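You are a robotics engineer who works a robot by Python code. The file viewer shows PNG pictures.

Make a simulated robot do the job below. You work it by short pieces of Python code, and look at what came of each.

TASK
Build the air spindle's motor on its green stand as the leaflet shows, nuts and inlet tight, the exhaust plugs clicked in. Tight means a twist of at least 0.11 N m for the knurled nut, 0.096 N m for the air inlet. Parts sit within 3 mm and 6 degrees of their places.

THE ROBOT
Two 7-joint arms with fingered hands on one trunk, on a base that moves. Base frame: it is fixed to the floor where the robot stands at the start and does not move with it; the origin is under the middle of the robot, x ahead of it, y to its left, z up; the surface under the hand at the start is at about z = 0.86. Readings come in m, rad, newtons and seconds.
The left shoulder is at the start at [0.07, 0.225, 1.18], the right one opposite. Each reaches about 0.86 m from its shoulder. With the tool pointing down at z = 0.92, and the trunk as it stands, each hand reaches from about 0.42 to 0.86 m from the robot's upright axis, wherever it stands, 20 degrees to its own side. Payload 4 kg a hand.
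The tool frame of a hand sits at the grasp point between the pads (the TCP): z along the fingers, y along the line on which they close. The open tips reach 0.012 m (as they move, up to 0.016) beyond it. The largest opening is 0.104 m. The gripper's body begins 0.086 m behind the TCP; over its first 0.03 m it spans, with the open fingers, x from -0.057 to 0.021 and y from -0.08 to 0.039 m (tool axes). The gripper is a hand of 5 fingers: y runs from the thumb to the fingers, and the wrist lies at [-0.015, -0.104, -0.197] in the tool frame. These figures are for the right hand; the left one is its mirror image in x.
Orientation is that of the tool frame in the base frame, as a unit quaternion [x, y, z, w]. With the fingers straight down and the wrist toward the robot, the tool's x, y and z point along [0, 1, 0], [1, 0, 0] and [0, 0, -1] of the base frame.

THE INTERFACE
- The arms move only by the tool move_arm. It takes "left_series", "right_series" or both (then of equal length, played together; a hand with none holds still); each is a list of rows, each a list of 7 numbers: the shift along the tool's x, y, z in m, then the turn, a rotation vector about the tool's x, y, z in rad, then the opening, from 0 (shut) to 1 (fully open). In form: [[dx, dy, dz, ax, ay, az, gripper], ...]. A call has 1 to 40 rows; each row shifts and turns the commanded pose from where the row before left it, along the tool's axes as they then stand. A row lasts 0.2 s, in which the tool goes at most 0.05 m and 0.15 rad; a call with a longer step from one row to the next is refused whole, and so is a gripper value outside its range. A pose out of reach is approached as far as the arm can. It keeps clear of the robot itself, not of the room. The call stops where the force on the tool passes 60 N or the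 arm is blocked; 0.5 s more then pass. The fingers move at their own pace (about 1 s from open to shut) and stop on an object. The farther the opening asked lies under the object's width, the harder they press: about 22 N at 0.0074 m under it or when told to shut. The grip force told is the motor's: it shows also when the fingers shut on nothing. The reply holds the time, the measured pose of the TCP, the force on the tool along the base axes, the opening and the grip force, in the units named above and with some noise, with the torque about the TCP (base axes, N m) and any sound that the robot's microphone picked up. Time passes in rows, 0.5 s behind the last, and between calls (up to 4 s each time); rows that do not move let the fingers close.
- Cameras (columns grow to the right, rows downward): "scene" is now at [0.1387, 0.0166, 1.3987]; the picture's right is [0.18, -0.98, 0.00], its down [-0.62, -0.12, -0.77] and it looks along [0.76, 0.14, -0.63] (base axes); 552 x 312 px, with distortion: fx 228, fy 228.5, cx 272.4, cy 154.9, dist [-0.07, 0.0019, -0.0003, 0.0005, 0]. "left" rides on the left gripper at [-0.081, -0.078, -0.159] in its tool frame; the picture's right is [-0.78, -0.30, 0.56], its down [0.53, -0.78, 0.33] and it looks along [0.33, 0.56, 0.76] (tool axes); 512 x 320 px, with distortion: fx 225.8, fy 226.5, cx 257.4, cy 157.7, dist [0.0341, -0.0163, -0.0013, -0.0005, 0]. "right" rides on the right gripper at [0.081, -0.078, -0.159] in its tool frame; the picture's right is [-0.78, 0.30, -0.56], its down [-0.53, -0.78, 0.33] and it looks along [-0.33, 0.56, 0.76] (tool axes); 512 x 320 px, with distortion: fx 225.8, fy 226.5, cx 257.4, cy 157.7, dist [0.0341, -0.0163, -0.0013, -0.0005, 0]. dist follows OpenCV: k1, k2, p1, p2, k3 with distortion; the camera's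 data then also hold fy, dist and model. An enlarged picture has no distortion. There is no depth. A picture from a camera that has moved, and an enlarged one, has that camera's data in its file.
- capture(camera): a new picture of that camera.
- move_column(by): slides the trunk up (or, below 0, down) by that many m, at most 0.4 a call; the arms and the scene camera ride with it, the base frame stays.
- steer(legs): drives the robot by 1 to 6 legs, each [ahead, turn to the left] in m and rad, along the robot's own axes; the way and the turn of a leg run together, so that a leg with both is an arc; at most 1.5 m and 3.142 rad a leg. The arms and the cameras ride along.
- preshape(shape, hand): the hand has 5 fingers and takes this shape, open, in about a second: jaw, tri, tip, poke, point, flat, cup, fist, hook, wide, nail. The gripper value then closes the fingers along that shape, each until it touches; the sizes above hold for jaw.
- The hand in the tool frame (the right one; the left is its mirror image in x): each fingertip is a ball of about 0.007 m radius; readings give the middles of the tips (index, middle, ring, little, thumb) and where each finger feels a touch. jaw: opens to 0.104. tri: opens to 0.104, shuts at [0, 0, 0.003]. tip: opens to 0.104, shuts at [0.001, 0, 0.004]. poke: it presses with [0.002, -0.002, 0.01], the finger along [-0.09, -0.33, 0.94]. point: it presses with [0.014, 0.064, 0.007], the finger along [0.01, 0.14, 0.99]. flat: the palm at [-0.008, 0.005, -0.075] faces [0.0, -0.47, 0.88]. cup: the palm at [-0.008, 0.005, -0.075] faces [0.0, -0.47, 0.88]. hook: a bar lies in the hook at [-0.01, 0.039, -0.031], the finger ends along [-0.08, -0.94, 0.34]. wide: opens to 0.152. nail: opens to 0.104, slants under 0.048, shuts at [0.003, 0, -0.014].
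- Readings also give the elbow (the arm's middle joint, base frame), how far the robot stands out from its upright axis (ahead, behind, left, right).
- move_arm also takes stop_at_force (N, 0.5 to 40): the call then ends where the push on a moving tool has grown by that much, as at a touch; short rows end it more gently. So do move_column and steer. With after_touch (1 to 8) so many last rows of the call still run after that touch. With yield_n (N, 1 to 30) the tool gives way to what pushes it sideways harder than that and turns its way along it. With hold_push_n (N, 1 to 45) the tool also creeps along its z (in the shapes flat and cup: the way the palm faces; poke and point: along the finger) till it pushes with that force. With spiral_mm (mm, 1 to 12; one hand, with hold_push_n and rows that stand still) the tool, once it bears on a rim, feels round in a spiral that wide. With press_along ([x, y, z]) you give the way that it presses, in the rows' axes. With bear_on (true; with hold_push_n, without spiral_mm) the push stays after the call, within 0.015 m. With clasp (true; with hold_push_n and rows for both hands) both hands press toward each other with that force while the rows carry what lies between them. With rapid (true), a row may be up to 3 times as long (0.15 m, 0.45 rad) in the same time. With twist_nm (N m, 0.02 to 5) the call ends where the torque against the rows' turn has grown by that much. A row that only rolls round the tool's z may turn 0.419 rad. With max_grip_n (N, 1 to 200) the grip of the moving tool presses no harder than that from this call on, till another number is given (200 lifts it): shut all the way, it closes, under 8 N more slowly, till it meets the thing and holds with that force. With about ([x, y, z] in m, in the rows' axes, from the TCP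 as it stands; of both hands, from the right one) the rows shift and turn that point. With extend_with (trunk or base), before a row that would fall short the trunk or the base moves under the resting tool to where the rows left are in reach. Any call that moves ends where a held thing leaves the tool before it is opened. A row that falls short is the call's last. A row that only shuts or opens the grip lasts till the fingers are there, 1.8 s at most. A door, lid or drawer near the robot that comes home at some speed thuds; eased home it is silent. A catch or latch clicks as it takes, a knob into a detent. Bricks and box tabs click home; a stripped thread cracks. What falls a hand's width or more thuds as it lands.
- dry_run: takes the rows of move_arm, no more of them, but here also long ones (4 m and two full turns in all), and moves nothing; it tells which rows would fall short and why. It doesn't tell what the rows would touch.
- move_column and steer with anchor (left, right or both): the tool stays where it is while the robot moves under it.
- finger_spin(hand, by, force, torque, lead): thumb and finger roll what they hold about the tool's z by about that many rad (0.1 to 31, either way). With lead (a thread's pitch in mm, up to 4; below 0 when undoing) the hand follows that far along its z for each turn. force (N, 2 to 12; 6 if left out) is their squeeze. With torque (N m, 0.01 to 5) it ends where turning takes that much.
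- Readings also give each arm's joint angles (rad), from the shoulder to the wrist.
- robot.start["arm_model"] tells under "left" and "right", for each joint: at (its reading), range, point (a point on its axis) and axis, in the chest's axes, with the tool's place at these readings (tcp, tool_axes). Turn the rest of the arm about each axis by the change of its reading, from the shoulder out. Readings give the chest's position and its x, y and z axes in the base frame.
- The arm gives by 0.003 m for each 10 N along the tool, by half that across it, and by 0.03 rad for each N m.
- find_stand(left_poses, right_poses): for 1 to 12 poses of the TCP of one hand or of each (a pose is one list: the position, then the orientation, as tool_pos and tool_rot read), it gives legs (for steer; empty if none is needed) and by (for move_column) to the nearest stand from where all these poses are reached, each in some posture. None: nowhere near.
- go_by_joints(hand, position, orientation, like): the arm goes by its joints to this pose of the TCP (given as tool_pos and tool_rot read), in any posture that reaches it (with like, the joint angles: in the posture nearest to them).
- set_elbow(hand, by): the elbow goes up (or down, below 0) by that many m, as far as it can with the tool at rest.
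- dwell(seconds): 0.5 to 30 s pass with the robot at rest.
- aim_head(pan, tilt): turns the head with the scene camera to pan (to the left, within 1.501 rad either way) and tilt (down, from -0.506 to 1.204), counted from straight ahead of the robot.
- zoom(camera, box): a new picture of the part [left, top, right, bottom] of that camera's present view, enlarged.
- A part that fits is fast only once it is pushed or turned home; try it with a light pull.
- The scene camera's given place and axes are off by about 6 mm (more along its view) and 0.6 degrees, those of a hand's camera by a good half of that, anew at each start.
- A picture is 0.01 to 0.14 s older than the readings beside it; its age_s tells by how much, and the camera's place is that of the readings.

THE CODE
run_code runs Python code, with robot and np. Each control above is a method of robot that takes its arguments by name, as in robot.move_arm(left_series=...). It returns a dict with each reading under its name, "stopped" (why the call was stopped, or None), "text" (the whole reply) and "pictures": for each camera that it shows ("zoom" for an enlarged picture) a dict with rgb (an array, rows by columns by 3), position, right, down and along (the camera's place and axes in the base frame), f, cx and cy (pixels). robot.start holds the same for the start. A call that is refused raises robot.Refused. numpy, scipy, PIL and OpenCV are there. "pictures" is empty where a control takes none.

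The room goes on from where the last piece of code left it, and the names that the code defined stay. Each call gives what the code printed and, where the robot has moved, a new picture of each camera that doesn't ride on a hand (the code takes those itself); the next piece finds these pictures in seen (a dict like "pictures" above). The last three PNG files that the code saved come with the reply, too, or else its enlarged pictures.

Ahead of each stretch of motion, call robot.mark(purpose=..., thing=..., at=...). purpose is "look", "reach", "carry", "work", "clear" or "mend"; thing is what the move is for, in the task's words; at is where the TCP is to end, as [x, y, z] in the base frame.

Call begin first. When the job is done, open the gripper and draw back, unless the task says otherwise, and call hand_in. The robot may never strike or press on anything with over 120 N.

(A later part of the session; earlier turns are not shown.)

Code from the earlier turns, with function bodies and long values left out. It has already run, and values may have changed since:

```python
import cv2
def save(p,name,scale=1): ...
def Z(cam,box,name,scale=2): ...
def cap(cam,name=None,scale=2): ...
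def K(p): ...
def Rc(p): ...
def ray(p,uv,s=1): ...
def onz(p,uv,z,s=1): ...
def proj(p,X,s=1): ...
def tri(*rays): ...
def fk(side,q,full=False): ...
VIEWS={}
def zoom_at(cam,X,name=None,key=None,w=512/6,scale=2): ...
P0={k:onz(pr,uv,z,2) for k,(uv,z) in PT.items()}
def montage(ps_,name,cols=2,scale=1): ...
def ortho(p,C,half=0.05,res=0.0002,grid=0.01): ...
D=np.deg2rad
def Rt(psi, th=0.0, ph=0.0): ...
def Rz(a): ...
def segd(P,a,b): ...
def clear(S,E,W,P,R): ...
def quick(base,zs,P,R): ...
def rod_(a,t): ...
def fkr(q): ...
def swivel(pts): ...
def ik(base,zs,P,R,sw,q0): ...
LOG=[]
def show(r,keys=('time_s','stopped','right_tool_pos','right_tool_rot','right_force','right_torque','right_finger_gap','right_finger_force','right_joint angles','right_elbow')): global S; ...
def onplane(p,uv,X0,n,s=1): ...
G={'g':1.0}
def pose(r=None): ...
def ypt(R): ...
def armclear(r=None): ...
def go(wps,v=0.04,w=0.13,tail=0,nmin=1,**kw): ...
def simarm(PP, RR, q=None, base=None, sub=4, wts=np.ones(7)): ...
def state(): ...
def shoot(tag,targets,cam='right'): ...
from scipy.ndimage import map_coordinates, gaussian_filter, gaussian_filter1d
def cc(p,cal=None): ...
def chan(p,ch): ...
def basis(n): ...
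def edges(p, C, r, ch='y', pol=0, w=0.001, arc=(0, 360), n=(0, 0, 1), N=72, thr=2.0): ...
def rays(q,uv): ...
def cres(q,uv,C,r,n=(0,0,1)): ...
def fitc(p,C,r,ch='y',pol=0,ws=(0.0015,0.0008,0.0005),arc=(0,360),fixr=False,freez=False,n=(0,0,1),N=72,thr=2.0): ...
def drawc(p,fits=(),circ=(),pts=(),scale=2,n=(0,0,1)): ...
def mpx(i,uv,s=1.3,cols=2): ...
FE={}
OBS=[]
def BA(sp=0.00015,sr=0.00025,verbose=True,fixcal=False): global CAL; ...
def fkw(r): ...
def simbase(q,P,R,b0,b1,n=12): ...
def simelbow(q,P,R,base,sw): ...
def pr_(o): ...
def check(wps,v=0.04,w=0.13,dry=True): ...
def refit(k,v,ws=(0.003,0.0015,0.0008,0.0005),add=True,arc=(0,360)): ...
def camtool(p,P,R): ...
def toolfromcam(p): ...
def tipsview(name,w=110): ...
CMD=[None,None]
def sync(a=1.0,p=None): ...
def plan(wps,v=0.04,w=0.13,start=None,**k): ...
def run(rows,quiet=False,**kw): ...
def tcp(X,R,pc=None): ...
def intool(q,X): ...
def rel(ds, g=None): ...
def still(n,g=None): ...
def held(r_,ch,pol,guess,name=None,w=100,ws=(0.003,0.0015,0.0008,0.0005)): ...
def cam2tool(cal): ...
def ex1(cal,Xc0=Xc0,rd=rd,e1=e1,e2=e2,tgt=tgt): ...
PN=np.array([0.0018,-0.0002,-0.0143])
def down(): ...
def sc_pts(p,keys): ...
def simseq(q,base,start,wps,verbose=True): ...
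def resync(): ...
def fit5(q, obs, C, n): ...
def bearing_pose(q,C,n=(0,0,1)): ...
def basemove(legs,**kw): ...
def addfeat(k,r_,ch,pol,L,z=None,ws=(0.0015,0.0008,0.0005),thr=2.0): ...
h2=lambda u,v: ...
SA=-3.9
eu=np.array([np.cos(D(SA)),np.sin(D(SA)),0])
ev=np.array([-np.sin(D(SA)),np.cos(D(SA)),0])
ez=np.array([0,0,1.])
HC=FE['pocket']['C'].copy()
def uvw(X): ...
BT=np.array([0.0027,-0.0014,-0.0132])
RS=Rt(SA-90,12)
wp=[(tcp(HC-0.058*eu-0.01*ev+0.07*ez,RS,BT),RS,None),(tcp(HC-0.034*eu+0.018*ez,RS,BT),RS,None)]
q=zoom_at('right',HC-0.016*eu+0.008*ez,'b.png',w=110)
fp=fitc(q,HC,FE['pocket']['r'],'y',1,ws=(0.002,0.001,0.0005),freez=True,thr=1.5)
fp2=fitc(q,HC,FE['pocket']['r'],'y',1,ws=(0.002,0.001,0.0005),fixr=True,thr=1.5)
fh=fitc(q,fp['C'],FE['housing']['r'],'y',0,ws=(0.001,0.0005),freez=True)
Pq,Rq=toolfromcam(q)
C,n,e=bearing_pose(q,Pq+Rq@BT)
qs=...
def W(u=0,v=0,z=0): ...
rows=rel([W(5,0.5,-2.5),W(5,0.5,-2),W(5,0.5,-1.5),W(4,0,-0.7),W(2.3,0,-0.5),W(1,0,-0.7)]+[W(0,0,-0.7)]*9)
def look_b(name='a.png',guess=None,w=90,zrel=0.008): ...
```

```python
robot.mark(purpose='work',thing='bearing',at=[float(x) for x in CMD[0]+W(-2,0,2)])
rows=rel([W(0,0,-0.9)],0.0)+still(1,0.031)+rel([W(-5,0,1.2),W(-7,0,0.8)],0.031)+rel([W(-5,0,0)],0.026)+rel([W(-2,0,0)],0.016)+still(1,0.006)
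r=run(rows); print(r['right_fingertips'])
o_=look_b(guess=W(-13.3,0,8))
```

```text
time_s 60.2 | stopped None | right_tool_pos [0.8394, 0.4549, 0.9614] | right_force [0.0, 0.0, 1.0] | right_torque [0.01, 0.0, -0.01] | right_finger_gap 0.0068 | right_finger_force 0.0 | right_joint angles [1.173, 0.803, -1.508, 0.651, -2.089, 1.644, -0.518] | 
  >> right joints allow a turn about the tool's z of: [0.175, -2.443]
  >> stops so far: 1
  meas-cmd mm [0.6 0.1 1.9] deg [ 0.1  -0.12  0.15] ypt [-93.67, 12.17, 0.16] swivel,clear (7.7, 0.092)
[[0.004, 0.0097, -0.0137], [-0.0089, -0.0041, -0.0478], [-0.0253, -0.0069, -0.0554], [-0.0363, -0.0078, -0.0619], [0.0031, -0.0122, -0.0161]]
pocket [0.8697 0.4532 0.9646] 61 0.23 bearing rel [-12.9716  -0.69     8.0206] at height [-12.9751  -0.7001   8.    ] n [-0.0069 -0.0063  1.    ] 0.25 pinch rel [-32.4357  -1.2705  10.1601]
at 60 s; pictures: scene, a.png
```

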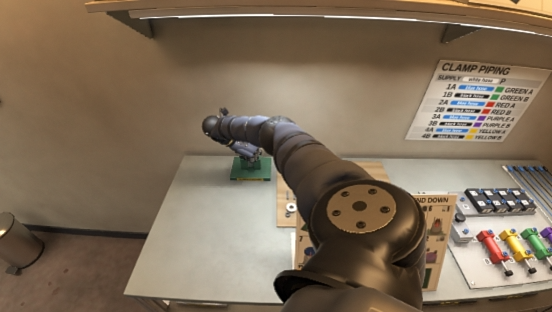

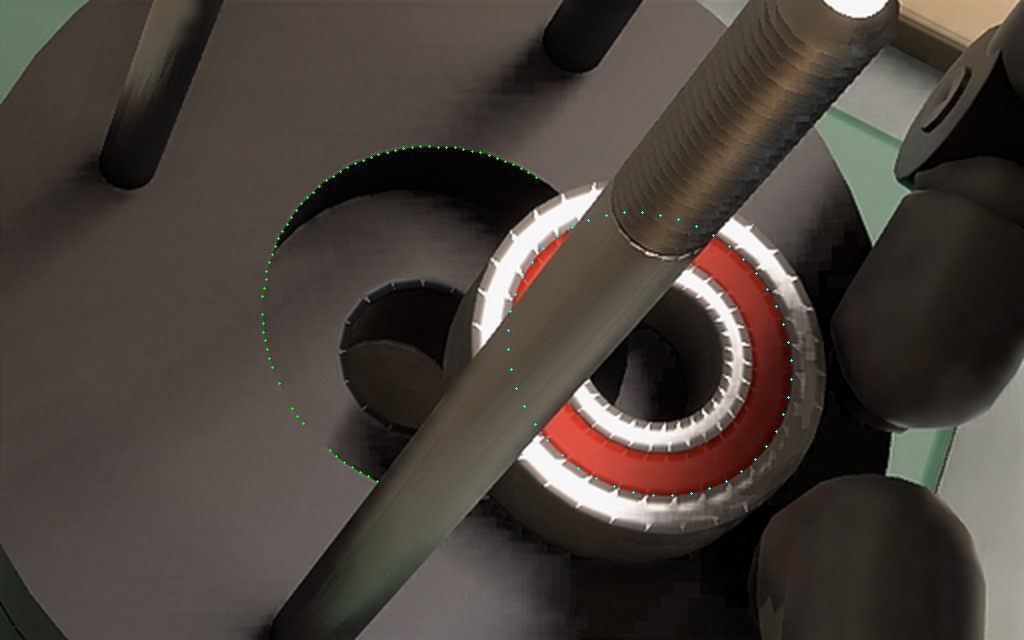

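```python
r=run(rel([W(2.5,0,0.3),W(2.5,0,0.3),W(2.5,0,0),W(2,0,0)]),stop_at_force=4)
o_=look_b(guess=W(-5,0,8)) 
```

```text
time_s 61.5 | stopped None | right_tool_pos [0.8472, 0.4544, 0.9619] | right_force [-0.2, 0.2, -0.2] | right_torque [0.06, 0.02, 0.0] | right_finger_gap 0.0068 | right_finger_force 0.1 | right_joint angles [1.182, 0.764, -1.51, 0.555, -2.093, 1.62, -0.571] | 
  >> right joints allow a turn about the tool's z of: [0.175, -2.443]
  >> stops so far: 1
  meas-cmd mm [-1.   0.3  1.8] deg [ 0.1  -0.12  0.15] ypt [-93.67, 12.17, 0.16] swivel,clear (7.6, 0.094)
pocket [0.8704 0.4535 0.9646] 61 0.2 bearing rel [-4.9714 -1.0319  8.8675] at height [-5.1218 -1.4564  8.    ] n [0.032  0.0019 0.9995] 0.3 pinch rel [-23.2719  -0.4739  12.0881]
at 61 s; pictures: scene, a.png
```

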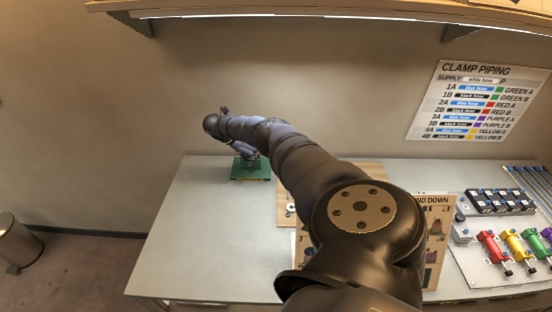

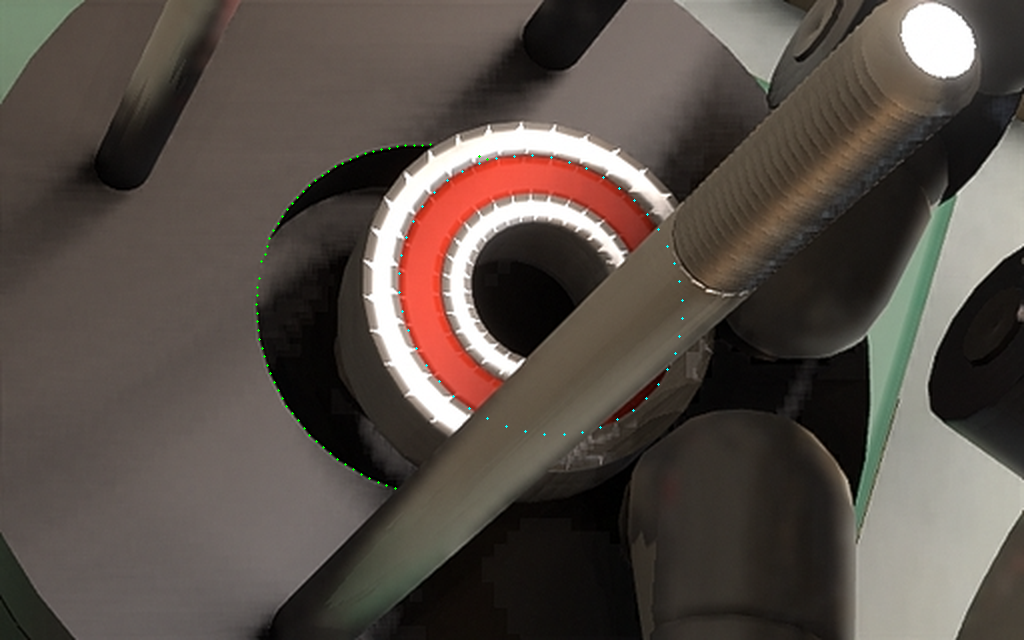

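```python
r=run(rel([W(1.5,1.1,0),W(2.0,0.3,0),W(1.3,0,-0.3),W(0.7,0,-0.3)]),stop_at_force=4)
o_=look_b(guess=W(-0.5,0,3)) 
```

```text
time_s 62.6 | stopped None | right_tool_pos [0.8526, 0.455, 0.9606] | right_force [-0.4, 0.1, -0.7] | right_torque [0.02, -0.01, 0.01] | right_finger_gap 0.0068 | right_finger_force 0.2 | right_joint angles [1.185, 0.726, -1.511, 0.469, -2.094, 1.595, -0.613] | 
  >> right_touch: [-, -, -, -, [0.0076, -0.0063, -0.0086]]
  >> right joints allow a turn about the tool's z of: [0.0, -2.443]
  >> stops so far: 1
  meas-cmd mm [-1.2 -0.2  1.1] deg [ 0.1  -0.12  0.15] ypt [-93.67, 12.17, 0.16] swivel,clear (7.6, 0.096)
pocket [0.8673 0.4529 0.9646] 37 0.39 bearing rel [-0.3218 -5.64   -8.1162] at height [2.5214 2.1036 8.    ] n [-0.3076  0.3402  0.8886] 1.26 pinch rel [-15.6659   0.989   10.6264]
at 63 s; pictures: scene, a.png
```

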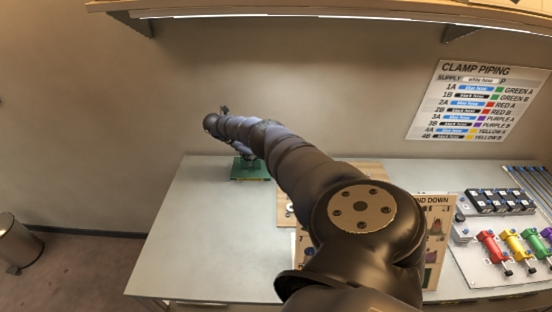

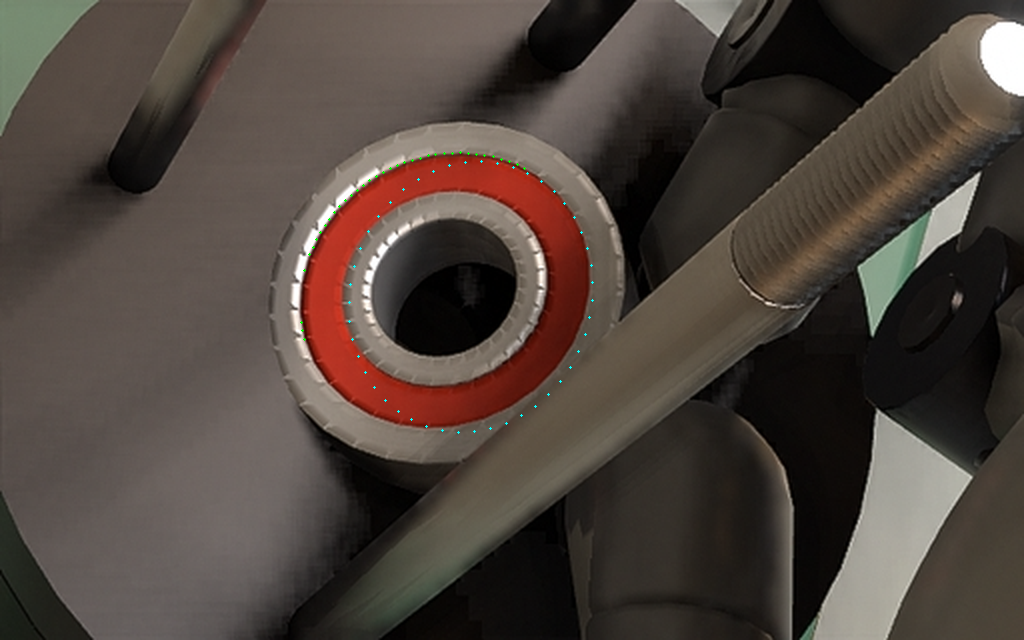

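```python
def red_edges(q):
    im=gaussian_filter(chan(q,'r'),0.7); m=(im>0.45*np.percentile(im,99)).astype(np.uint8)
    n_,lab,st,_=cv2.connectedComponentsWithStats(m); k=1+np.argmax(st[1:,4]); ys,xs=np.nonzero(lab==k); return np.array([xs.mean(),ys.mean()])
def stand_fix(q,name=None):
    fh=fitc(q,HC,FE['housing']['r'],'y',0,ws=(0.003,0.0015,0.0006),fixr=True,N=180); return fh
def bear_fit(q,z,n0):
    C=onz(cc(q),red_edges(q),z); best=None
    C,n,e=bearing_pose(q,C,n0); C,n,e=bearing_pose(q,C,n); return C,n,e
q=zoom_at('right',HC,w=150); fh=stand_fix(q); print(fh['C'],fh['n'],fh['rms']); save({'rgb':drawc(q,[fh])},'b.png')
q=zoom_at('right',HC+0.004*ez)
C,n,e=bear_fit(q,HC[2]+0.005,ez+0.3*eu); print(uvw(C-fh['C'])*1e3,uvw(n),e,np.rad2deg(np.arccos(n[2])))
Pq,Rq=toolfromcam(q)
for t in np.array(S['right_fingertips'])[[0,4]]: print(uvw(Pq+Rq@t-fh['C'])*1e3)
print('touch',uvw(Pq+Rq@np.array([0.0076,-0.0063,-0.0086])-fh['C'])*1e3)
save({'rgb':drawc(q,circ=[(C,FE['b2']['r'],n),(C-0.0075*n,0.013,n),(fh['C'],0.0134)])},'a.png')
```

```text
[0.8697 0.4533 0.9646] 125 0.21090174038667678
[1.8268 0.3322 4.8931] [0.482  0.1289 0.8667] 0.2533704661947634 29.928046505460905
[-15.274   -9.7766   8.9499]
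[-17.055   11.1177  11.8681]
touch [-11.1392   6.5324   6.2835]
at 63 s; pictures: b.png, a.png
```

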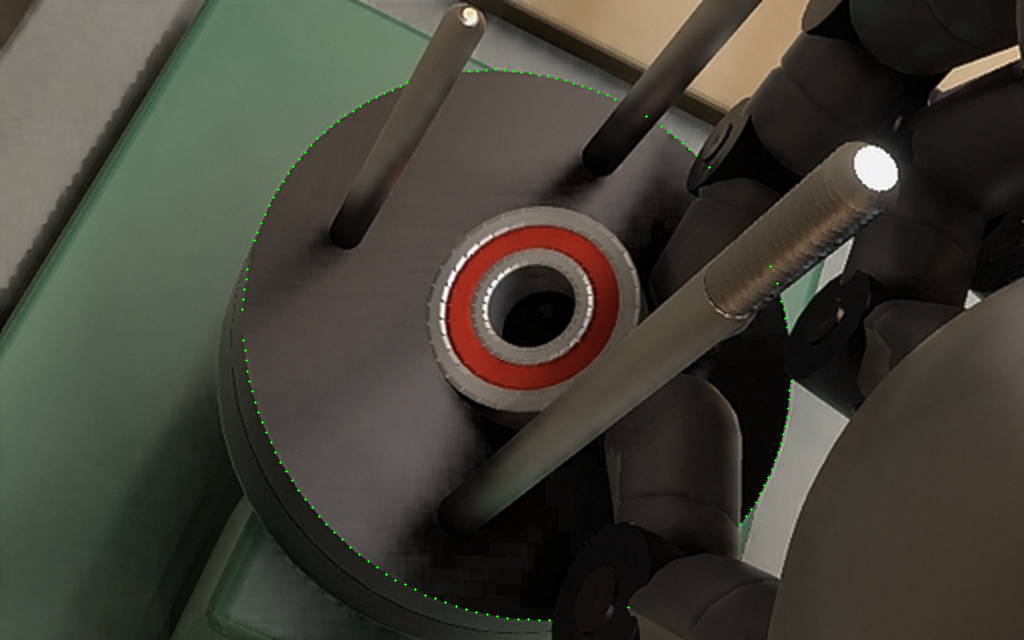

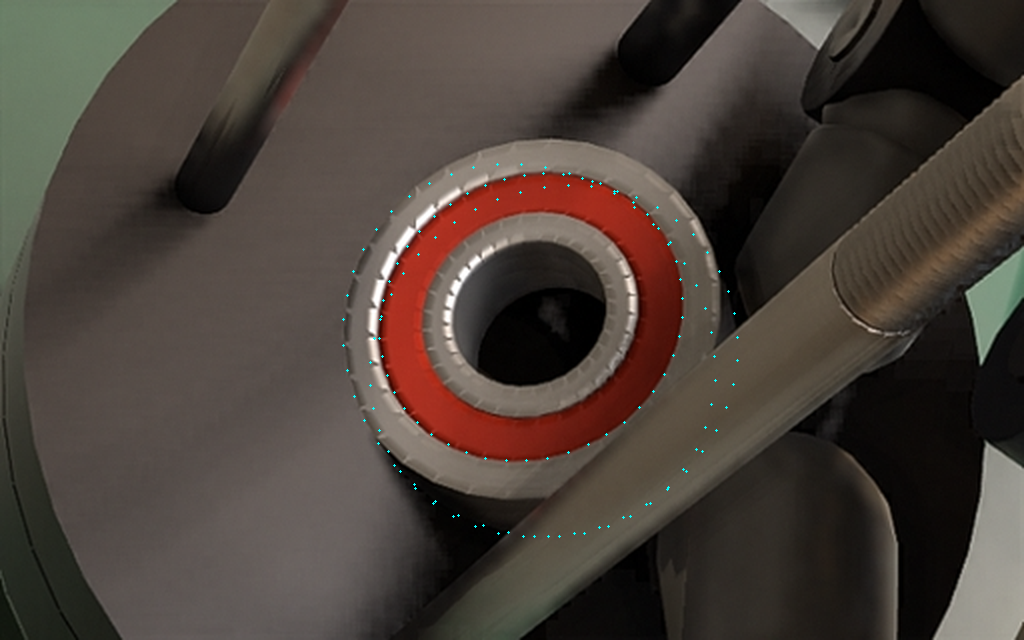

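```python
robot.mark(purpose='work',thing='bearing',at=[float(x) for x in CMD[0]+W(1.5,-1.5,-1.5)])
rows=rel([W(-2.5,0,0.5)],0.006)+rel([W(-0.5,-0.7,5),W(2,-0.8,4),W(2.5,0,0.5)],0.0)
r=run(rows)
def lookb2(n0,z,name='a.png'):
    q=zoom_at('right',HC,w=150); fh=stand_fix(q); q=zoom_at('right',HC+0.004*ez)
    C,n,e=bear_fit(q,HC[2]+z,n0); print('bearing',uvw(C-fh['C'])*1e3,uvw(n),round(e,2),'tilt',round(np.rad2deg(np.arccos(n[2])),1))
    Pq,Rq=toolfromcam(q); print('tips',[uvw(Pq+Rq@t-fh['C']).round(4)*1e3 for t in np.array(S['right_fingertips'])[[0,4]]])
    save({'rgb':drawc(q,circ=[(C,FE['b2']['r'],n)])},name); return C,n
C,n=lookb2(n,0.005)
```

```text
time_s 63.9 | stopped None | right_tool_pos [0.8542, 0.4528, 0.972] | right_force [-0.1, 0.5, -0.2] | right_torque [-0.01, 0.0, 0.02] | right_finger_gap 0.0 | right_finger_force 5.2 | right_joint angles [1.201, 0.759, -1.513, 0.522, -2.098, 1.621, -0.604] | 
  >> right joints allow a turn about the tool's z of: [0.0, -2.443]
  >> stops so far: 1
  meas-cmd mm [-1.  -0.8  2.5] deg [ 0.1  -0.12  0.15] ypt [-93.67, 12.17, 0.16] swivel,clear (7.4, 0.099)
bearing [1.345  1.009  5.4521] [0.429  0.1814 0.8849] 0.16 tilt 27.8
tips [array([-14.1,  -5.7,  22.8]), array([-16.2,   5.2,  24. ])]
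at 64 s; pictures: scene, a.png
```

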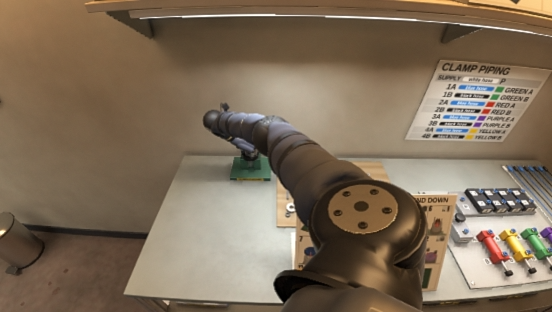

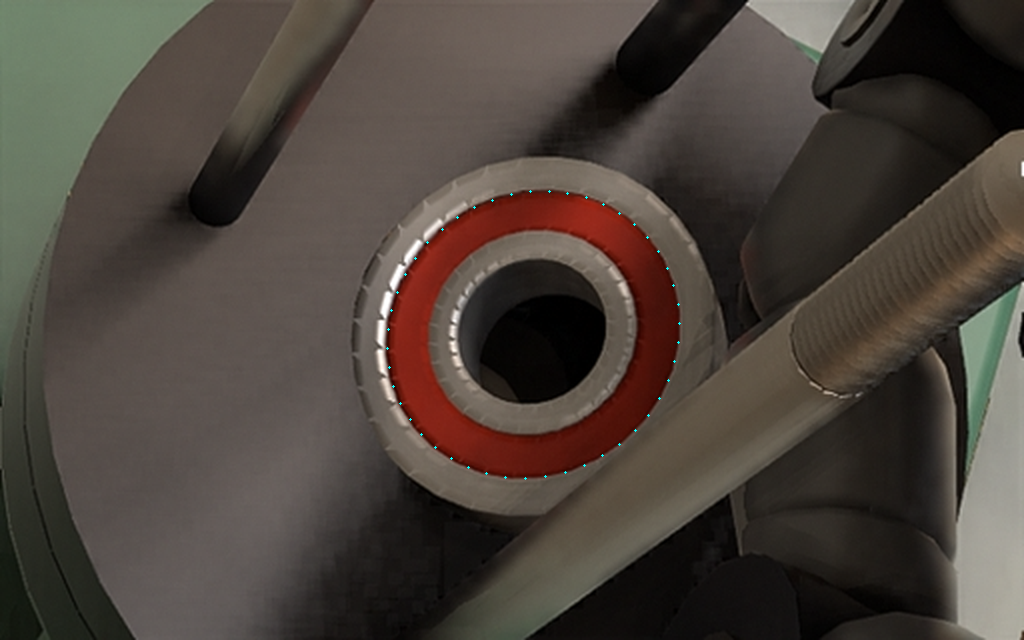

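```python
r=run(rel([W(0,0,-3),W(0,0,-2)]+[W(0,0,-1.1)]*8,0.0),stop_at_force=4)
try: C,n=lookb2(ez+0.15*eu,0.004)
except Exception as ex: print(ex)
```

```text
time_s 65.3 | stopped stopped in row 5 (right hand): the force on the tool changed by as much as was asked; the commanded pose now lies on the row's line, as far along as the tool got | right_tool_pos [0.8537, 0.4535, 0.9673] | right_force [0.0, -0.8, 2.0] | right_torque [0.02, -0.04, 0.01] | right_finger_gap 0.0 | right_finger_force 5.0 | right_joint angles [1.194, 0.738, -1.515, 0.485, -2.096, 1.606, -0.613] | 
  >> right joints allow a turn about the tool's z of: [0.0, -2.443]
  >> stops so far: 1
  >> stopped in row 5 (right hand): the force on the tool changed by as much as was asked; the commanded pose now lies on the row's line, as far along as the tool got
  meas-cmd mm [-1.5 -0.1 11.6] deg [-0.13 -0.22  0.13] ypt [-93.69, 12.29, -0.06] swivel,clear (7.7, 0.098)
bearing [1.4253 0.6387 4.4457] [0.4027 0.1964 0.894 ] 0.15 tilt 26.6
tips [array([-13.4,  -5.2,  17.7]), array([-15.4,   6. ,  18. ])]
at 65 s; pictures: scene, a.png
```

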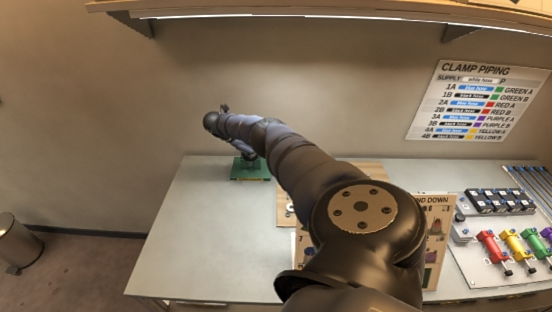

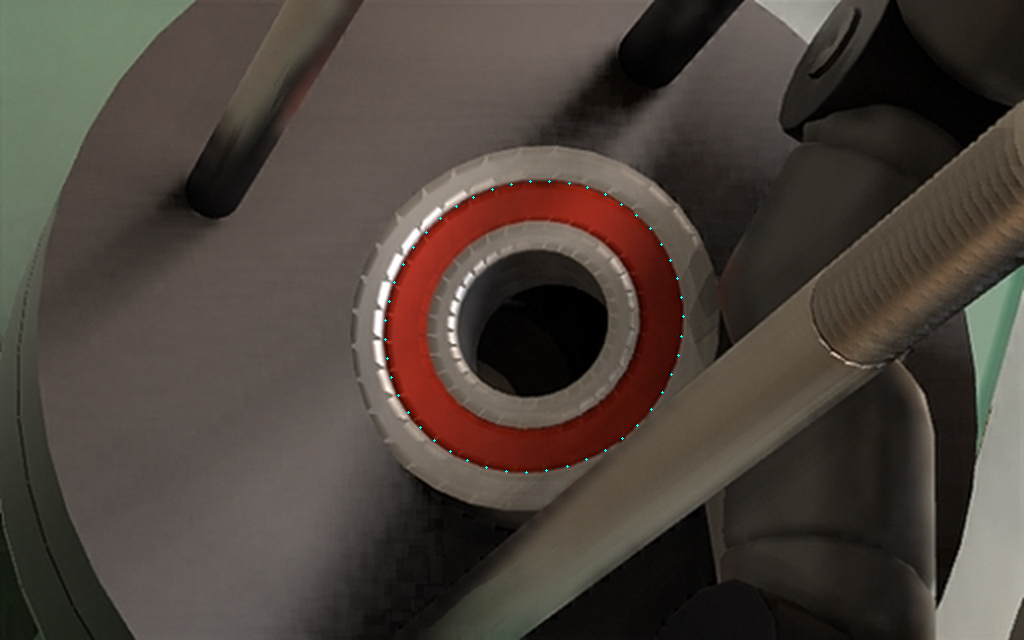

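```python
r=run(rel([W(-0.55,-0.25,0)]*5+[W(0,0,0)]*2,0.0),hold_push_n=2,press_along=down())
try: C,n=lookb2(ez+0.2*eu+0.1*ev,0.005)
except Exception as ex: print(ex)
```

```text
time_s 66.8 | stopped None | right_tool_pos [0.8525, 0.4522, 0.9643] | right_force [0.3, 0.3, 0.2] | right_torque [0.02, 0.02, 0.0] | right_finger_gap 0.0 | right_finger_force 4.9 | right_joint angles [1.189, 0.754, -1.513, 0.517, -2.094, 1.611, -0.595] | 
  >> right_mean force: [0.48, 0.21, -0.04]
  >> right joints allow a turn about the tool's z of: [0.0, -2.443]
  >> stops so far: 1
  meas-cmd mm [ 0.1 -0.3 -3. ] deg [-0.13 -0.11  0.12] ypt [-93.69, 12.18, -0.07] swivel,clear (7.7, 0.096)
bearing [1.4165 0.5362 4.194 ] [0.4053 0.2    0.892 ] 0.17 tilt 26.9
tips [array([-15.1,  -6.9,  14.6]), array([-17.1,   4.3,  14.9])]
at 67 s; pictures: scene, a.png
```

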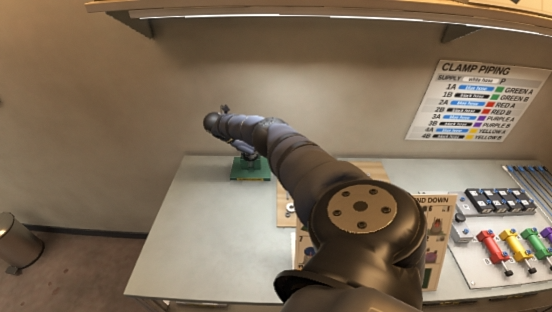

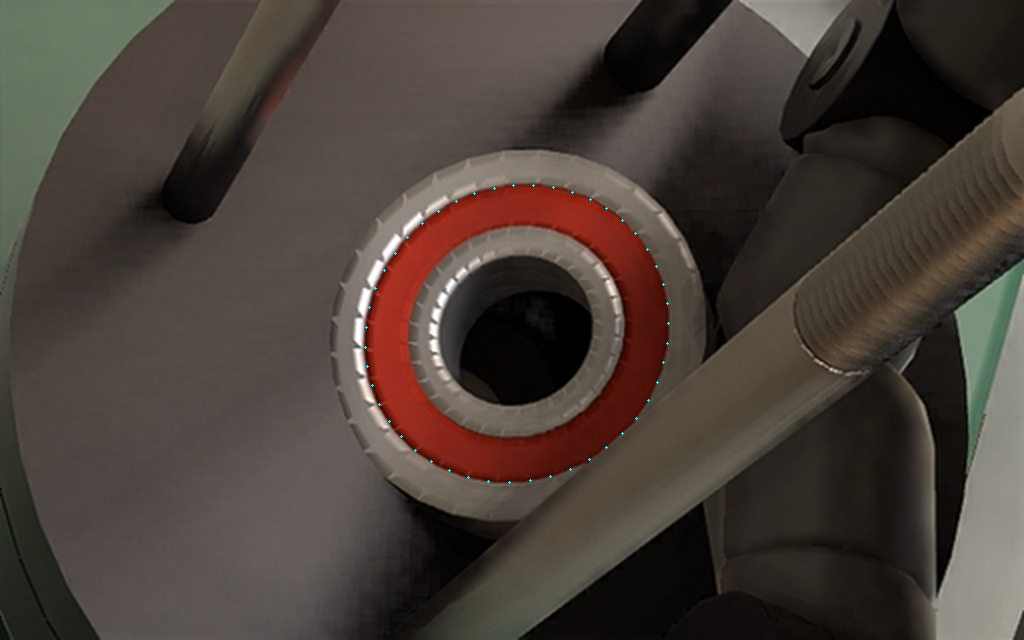

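```python
robot.mark(purpose='mend',thing='bearing',at=[float(x) for x in HC+W(-8,-3,18)])
resync()
PK=np.array([0.0026,0.0003,0.0034]); RP=Rt(SA-90,24)
wp=[(CMD[0]+W(-6,0,10),None,None),(tcp(HC+W(-19,-5,30),RP,PK),RP,None)]
r=go(wp,v=0.015,w=0.06)
r=show(robot.preshape(shape='poke',hand='right')); print(r['right_fingertips'],r['right_finger_gap'])
p=cap('right','b.png')
C,n=lookb2(n,0.005)
```

```text
time_s 68.3 | stopped None | right_tool_pos [0.8446, 0.4498, 0.9959] | right_force [-0.2, -0.7, 0.0] | right_torque [0.04, 0.0, 0.02] | right_finger_gap 0.0 | right_finger_force 4.6 | right_joint angles [1.204, 0.934, -1.543, 0.953, -2.196, 1.686, -0.267] | 
  >> right joints allow a turn about the tool's z of: [3.142, -1.571]
  >> stops so far: 1
  meas-cmd mm [-1.9  0.3 -0.7] deg [0.12 0.21 0.06] ypt [-93.84, 23.79, 0.11] swivel,clear (8.5, 0.103)
time_s 69.9 | stopped None | right_tool_pos [0.854, 0.4288, 0.9956] | right_tool_rot [0.98, -0.039, 0.197, 0.0] | right_force [10.5, -5.5, -0.4] | right_torque [0.08, 0.28, 0.08] | right_finger_gap 0.0 | right_finger_force 0.0 | right_joint angles [1.204, 0.955, -1.538, 0.946, -2.187, 1.67, -0.293] | right_elbow [0.587, 0.3119, 1.2796] | 
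  >> right_touch: [[-0.0002, 0.0095, -0.0183], -, -, -, [0.0085, 0.0051, -0.0378]]
  >> stops so far: 1
[[0.0006, 0.0081, 0.0054], [-0.009, -0.0034, -0.0418], [-0.0258, -0.0067, -0.0519], [-0.0387, -0.0077, -0.0557], [0.0121, 0.0017, -0.0365]] 0.0
bearing [ -3.8188  28.5501 122.082 ] [0.7252 0.6852 0.0679] 1.11 tilt 86.1
tips [array([-13.9, -23.8,  26. ]), array([-19.8, -17.6,  69. ])]
at 70 s; pictures: scene, b.png, a.png
```

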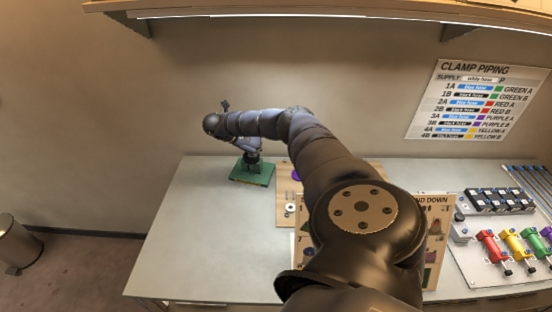

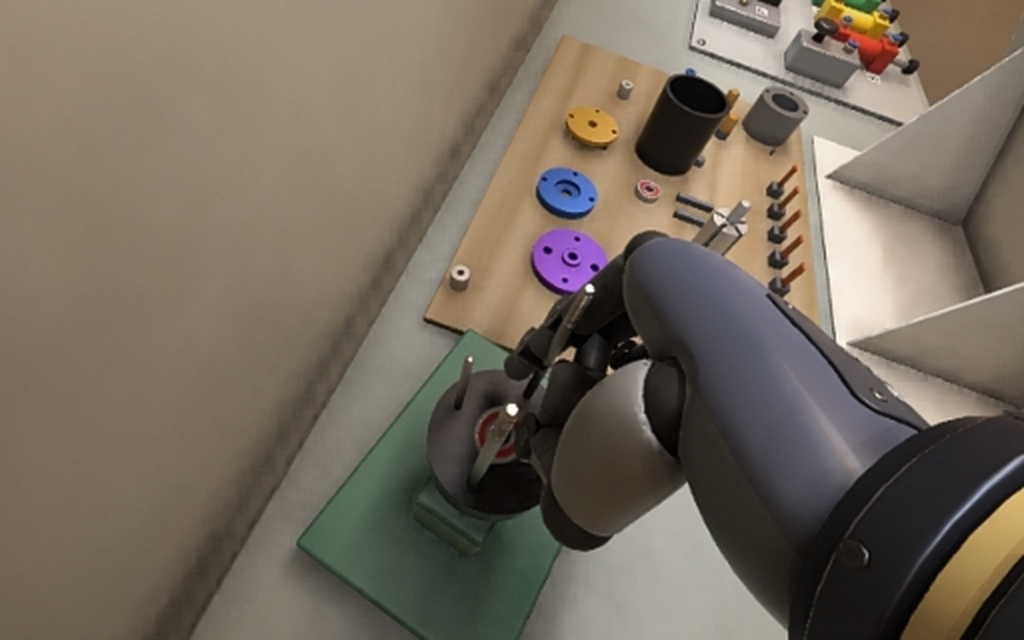

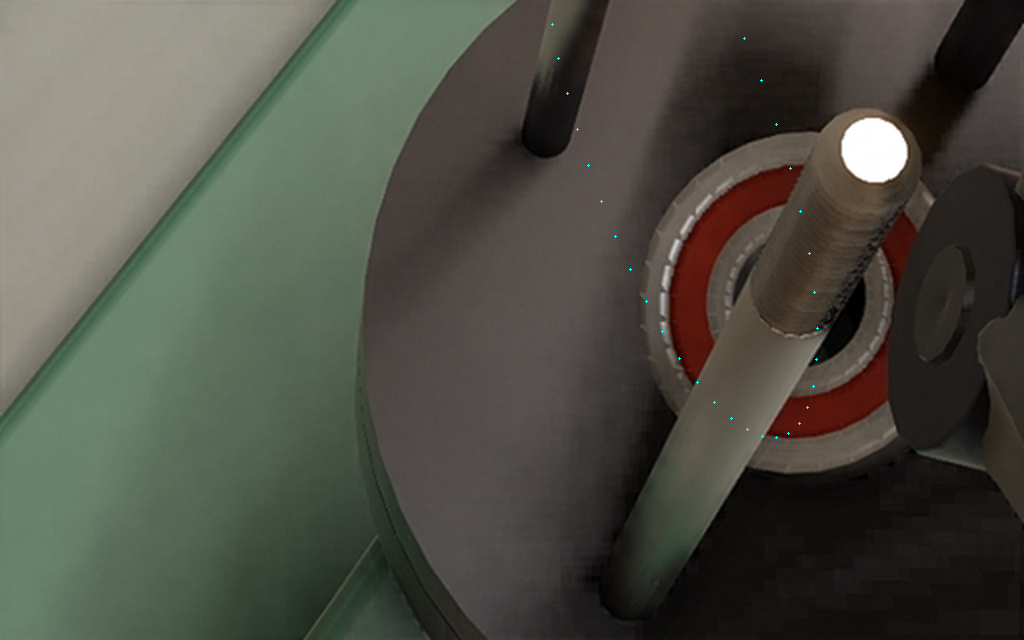

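```python
print(S['text'])
print(LOG[-2]['robot x, y, heading'],LOG[-2]['chest position'],LOG[-2]['chest axes'])
zs4=zoom_at('scene',HC+[0,0,0.0],'a.png',w=92)
qa=zoom_at('right',pose()[0]+pose()[1]@np.array([0.0,0.005,-0.02]),'b.png',w=130)
qb=zoom_at('right',HC+[0,0,-0.02],'c.png',w=280)
```

```text
time_s: 69.9
left_tool_pos: [-0.0105, 0.902, 1.3228]
left_tool_rot: [0.284, 0.959, 0.001, -0.001]
left_force: [1.3, 0.4, 1.2]
left_torque: [0.01, 0.02, 0.04]
left_finger_gap: 0.1039
left_finger_force: 0.0
left_shape: jaw
left_fingertips: [[-0.0062, 0.0581, 0.0024], [0.0113, 0.0587, 0.004], [0.0278, 0.0607, -0.0002], [0.0436, 0.0578, -0.0195], [0.0005, -0.059, 0.0021]]
left_joint angles: [0.981, 1.204, -0.227, 2.15, 1.344, -1.861, 0.651]
left_elbow: [-0.3042, 0.7964, 1.3007]
right_tool_pos: [0.854, 0.4288, 0.9956]
right_tool_rot: [0.98, -0.039, 0.197, 0.0]
right_force: [10.5, -5.5, -0.4]
right_torque: [0.08, 0.28, 0.08]
right_finger_gap: 0.0
right_finger_force: 0.0
right_shape: poke
right_fingertips: [[0.0006, 0.0081, 0.0054], [-0.009, -0.0034, -0.0418], [-0.0258, -0.0067, -0.0519], [-0.0387, -0.0077, -0.0557], [0.0121, 0.0017, -0.0365]]
right_touch: [[-0.0002, 0.0095, -0.0183], -, -, -, [0.0085, 0.0051, -0.0378]]
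right_joint angles: [1.204, 0.955, -1.538, 0.946, -2.187, 1.67, -0.293]
right_elbow: [0.587, 0.3119, 1.2796]
trunk travel left (down, up): [-0.847, 0.093]
robot x, y, heading: [0.043, 0.3506, 0.994]
stands out: [0.607, 0.27, 0.602, 0.656]
chest position: [0.0472, 0.345, 1.3511]
chest axes: [[0.5448, 0.8385, 0.0025], [-0.8385, 0.5448, 0.0067], [0.0043, -0.0058, 1.0]]
head pan, tilt: [-1.049, 0.723]
stops so far: 1
[0.0432, 0.351, 1.001] [0.0422, 0.3535, 1.3526] [[0.5393, 0.8421, -0.0001], [-0.8421, 0.5393, 0.0], [0.0, 0.0, 1.0]]
at 70 s; pictures: a.png, b.png, c.png
```

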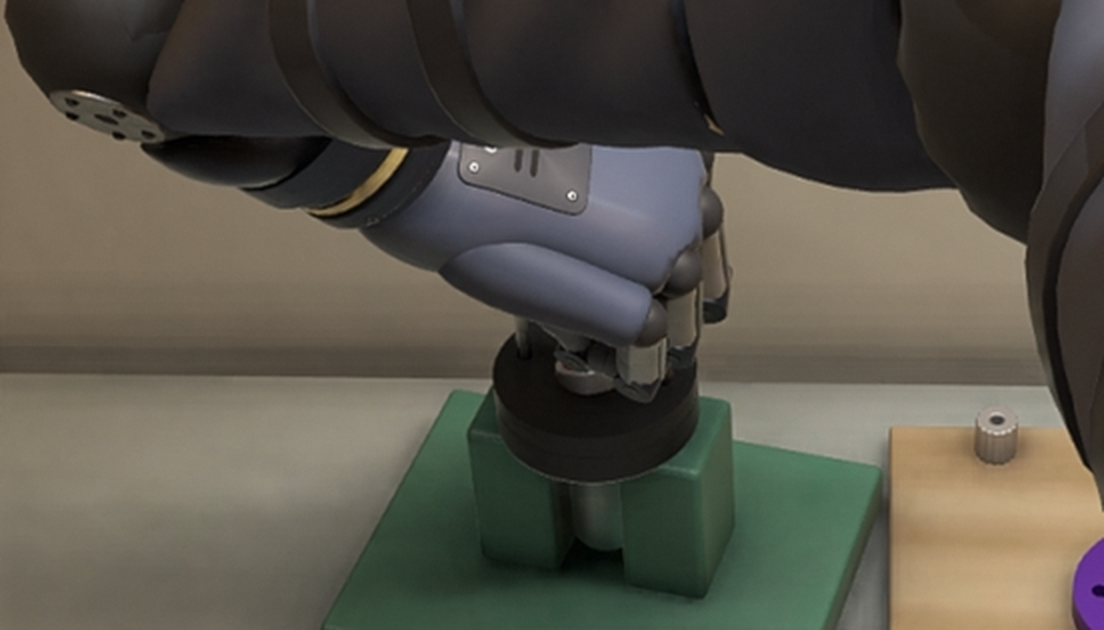

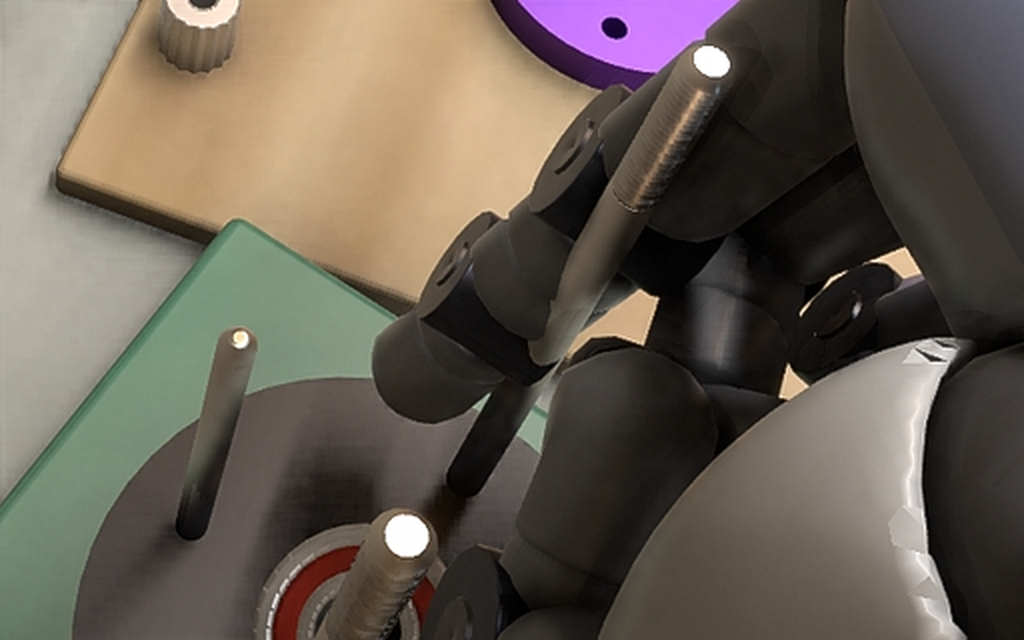

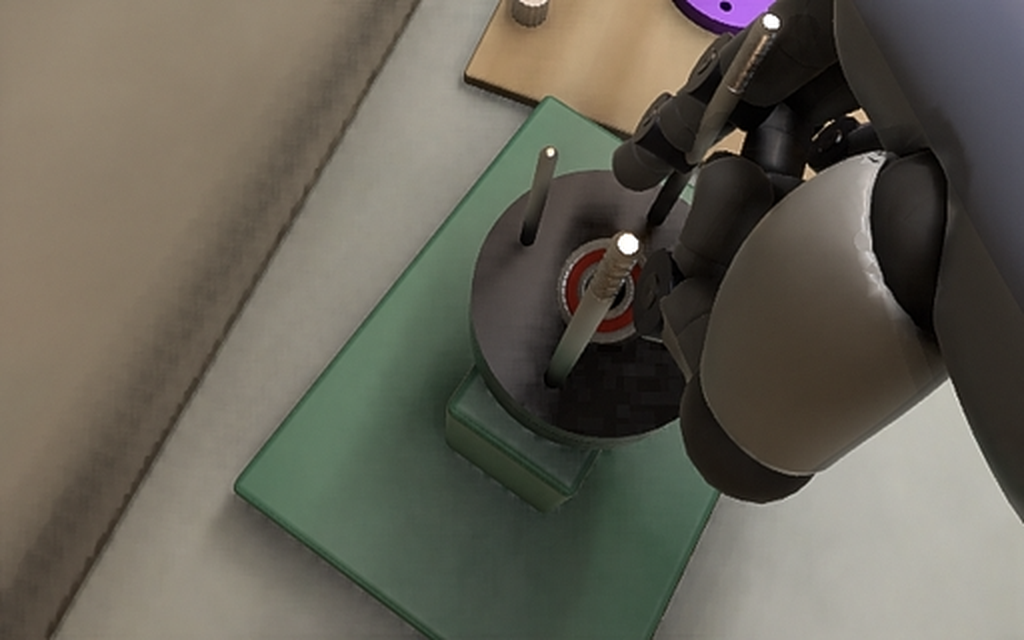

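```python
r=show(robot.dwell(seconds=0.5)); print(r['robot x, y, heading'],r['chest position'],r['chest axes'],r['right_fingertips'])
qs=shoot('9',{'purple':P0['purple'],'blue':FE['blue_p']['C']+[0,0.02,0]})
for k,v in [('pur_e','9_purple'),('pur_f','9_purple'),('blue_a','9_blue'),('blue_p','9_blue')]: refit(k,v,add=False)
q=zoom_at('right',HC+W(-12,-8,0),w=150); save({'rgb':drawc(q,circ=[(HC,0.0344)])},'a.png'); print(toolfromcam(q)[0])
save({'rgb':ortho(cc(q),HC,0.06,0.00015)},'b.png')
qa=zoom_at('right',pose()[0]+pose()[1]@np.array([0.0,0.008,-0.018]),'c.png')
```

```text
time_s 70.7 | stopped None | right_tool_pos [0.8523, 0.4373, 0.9949] | right_tool_rot [0.978, -0.037, 0.204, 0.005] | right_force [8.6, -20.8, -0.2] | right_torque [0.44, 0.16, 0.31] | right_finger_gap 0.0 | right_finger_force 0.0 | right_joint angles [1.201, 0.953, -1.543, 0.955, -2.196, 1.676, -0.276] | right_elbow [0.5918, 0.3163, 1.2771] | 
  >> right_mean force: [8.58, -19.29, -0.76]
  >> right_touch: [[0.0021, 0.0164, -0.0199], -, -, -, -]
  >> stops so far: 1
[0.0432, 0.3509, 0.999] [0.0436, 0.3491, 1.3516] [[0.5395, 0.842, 0.0014], [-0.842, 0.5395, 0.0034], [0.0021, -0.003, 1.0]] [[0.0007, 0.0139, 0.0062], [-0.0077, -0.003, -0.0468], [-0.0257, -0.0066, -0.0548], [-0.0372, -0.0093, -0.0625], [0.0058, -0.0031, -0.0416]]
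pur_e 9_purple ok (array([0.3834, 0.1072, 0.    ]), np.float64(4.28), 72, 0.06)
pur_f 9_purple ok (array([0.3212, 0.1385, 0.    ]), np.float64(4.26), 57, 0.14)
blue_a 9_blue ok (array([0.4104, 0.0637, 0.    ]), np.float64(2.88), 72, 0.05)
blue_p 9_blue ok (array([0.3607, 0.0623, 0.    ]), np.float64(2.48), 72, 0.04)
[0.8519 0.4353 0.9961]
at 71 s; pictures: scene, a.png, b.png, c.png
```

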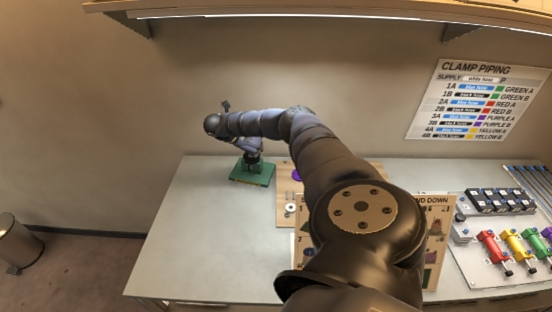

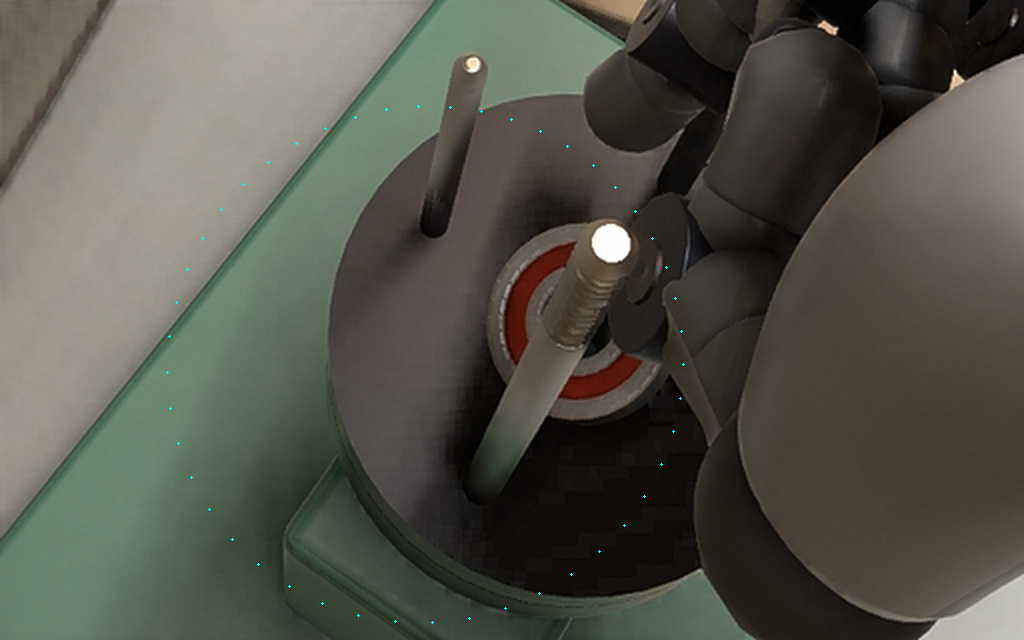

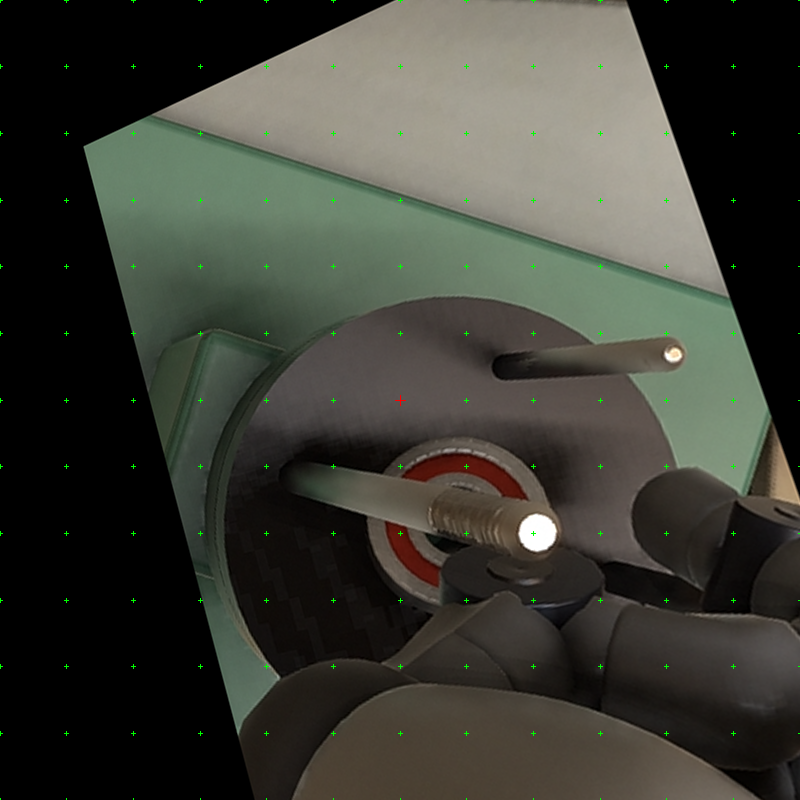

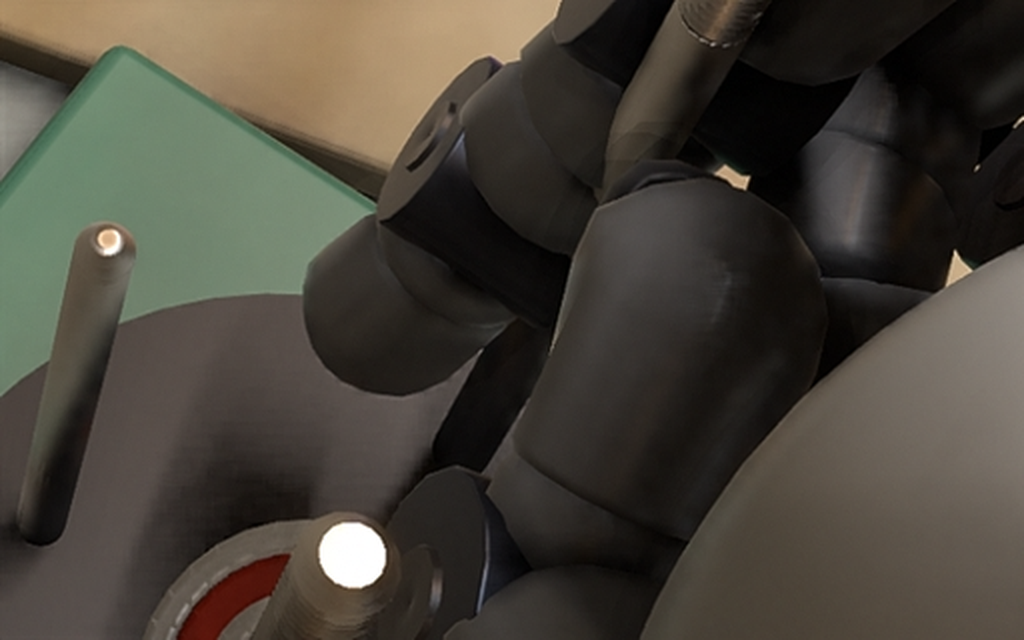

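```python
robot.mark(purpose='mend',thing='tie rod of the stand',at=[0.852,0.431,1.08])
def raw(rows,**kw):
    r=robot.move_arm(right_series=rows,**kw); G['g']=rows[-1][6]
    show(r,keys=('time_s','stopped','right_tool_pos','right_force','right_torque','right_finger_gap','right_finger_force')); print('  ',r['right_fingertips'][0],r['right_fingertips'][4],r['chest position']); return r
r=raw(rel([[0.002,-0.005,0],[0.003,-0.007,0],[0.002,-0.005,0]],0.0)+still(3,0.0))
qa=zoom_at('right',pose()[0]+pose()[1]@np.array([0.0,0.0,-0.018]),'a.png',w=150)
```

```text
time_s 72.6 | stopped None | right_tool_pos [0.8559, 0.4296, 0.9938] | right_force [5.4, -4.1, 0.3] | right_torque [0.09, 0.14, 0.1] | right_finger_gap 0.0 | right_finger_force 0.0 | 
  >> right_mean force: [4.17, -5.57, 0.13]
  >> right_touch: [[0.0031, 0.0088, -0.0325], [-0.0026, 0.0082, -0.0278], -, -, [0.0041, 0.0055, -0.0397]]
  >> right joints allow a turn about the tool's z of: [3.316, -1.396]
  >> stops so far: 1
   [0.0032, -0.0037, 0.0009] [0.0059, -0.0044, -0.0408] [0.0439, 0.3531, 1.3524]
at 73 s; pictures: scene, a.png
```

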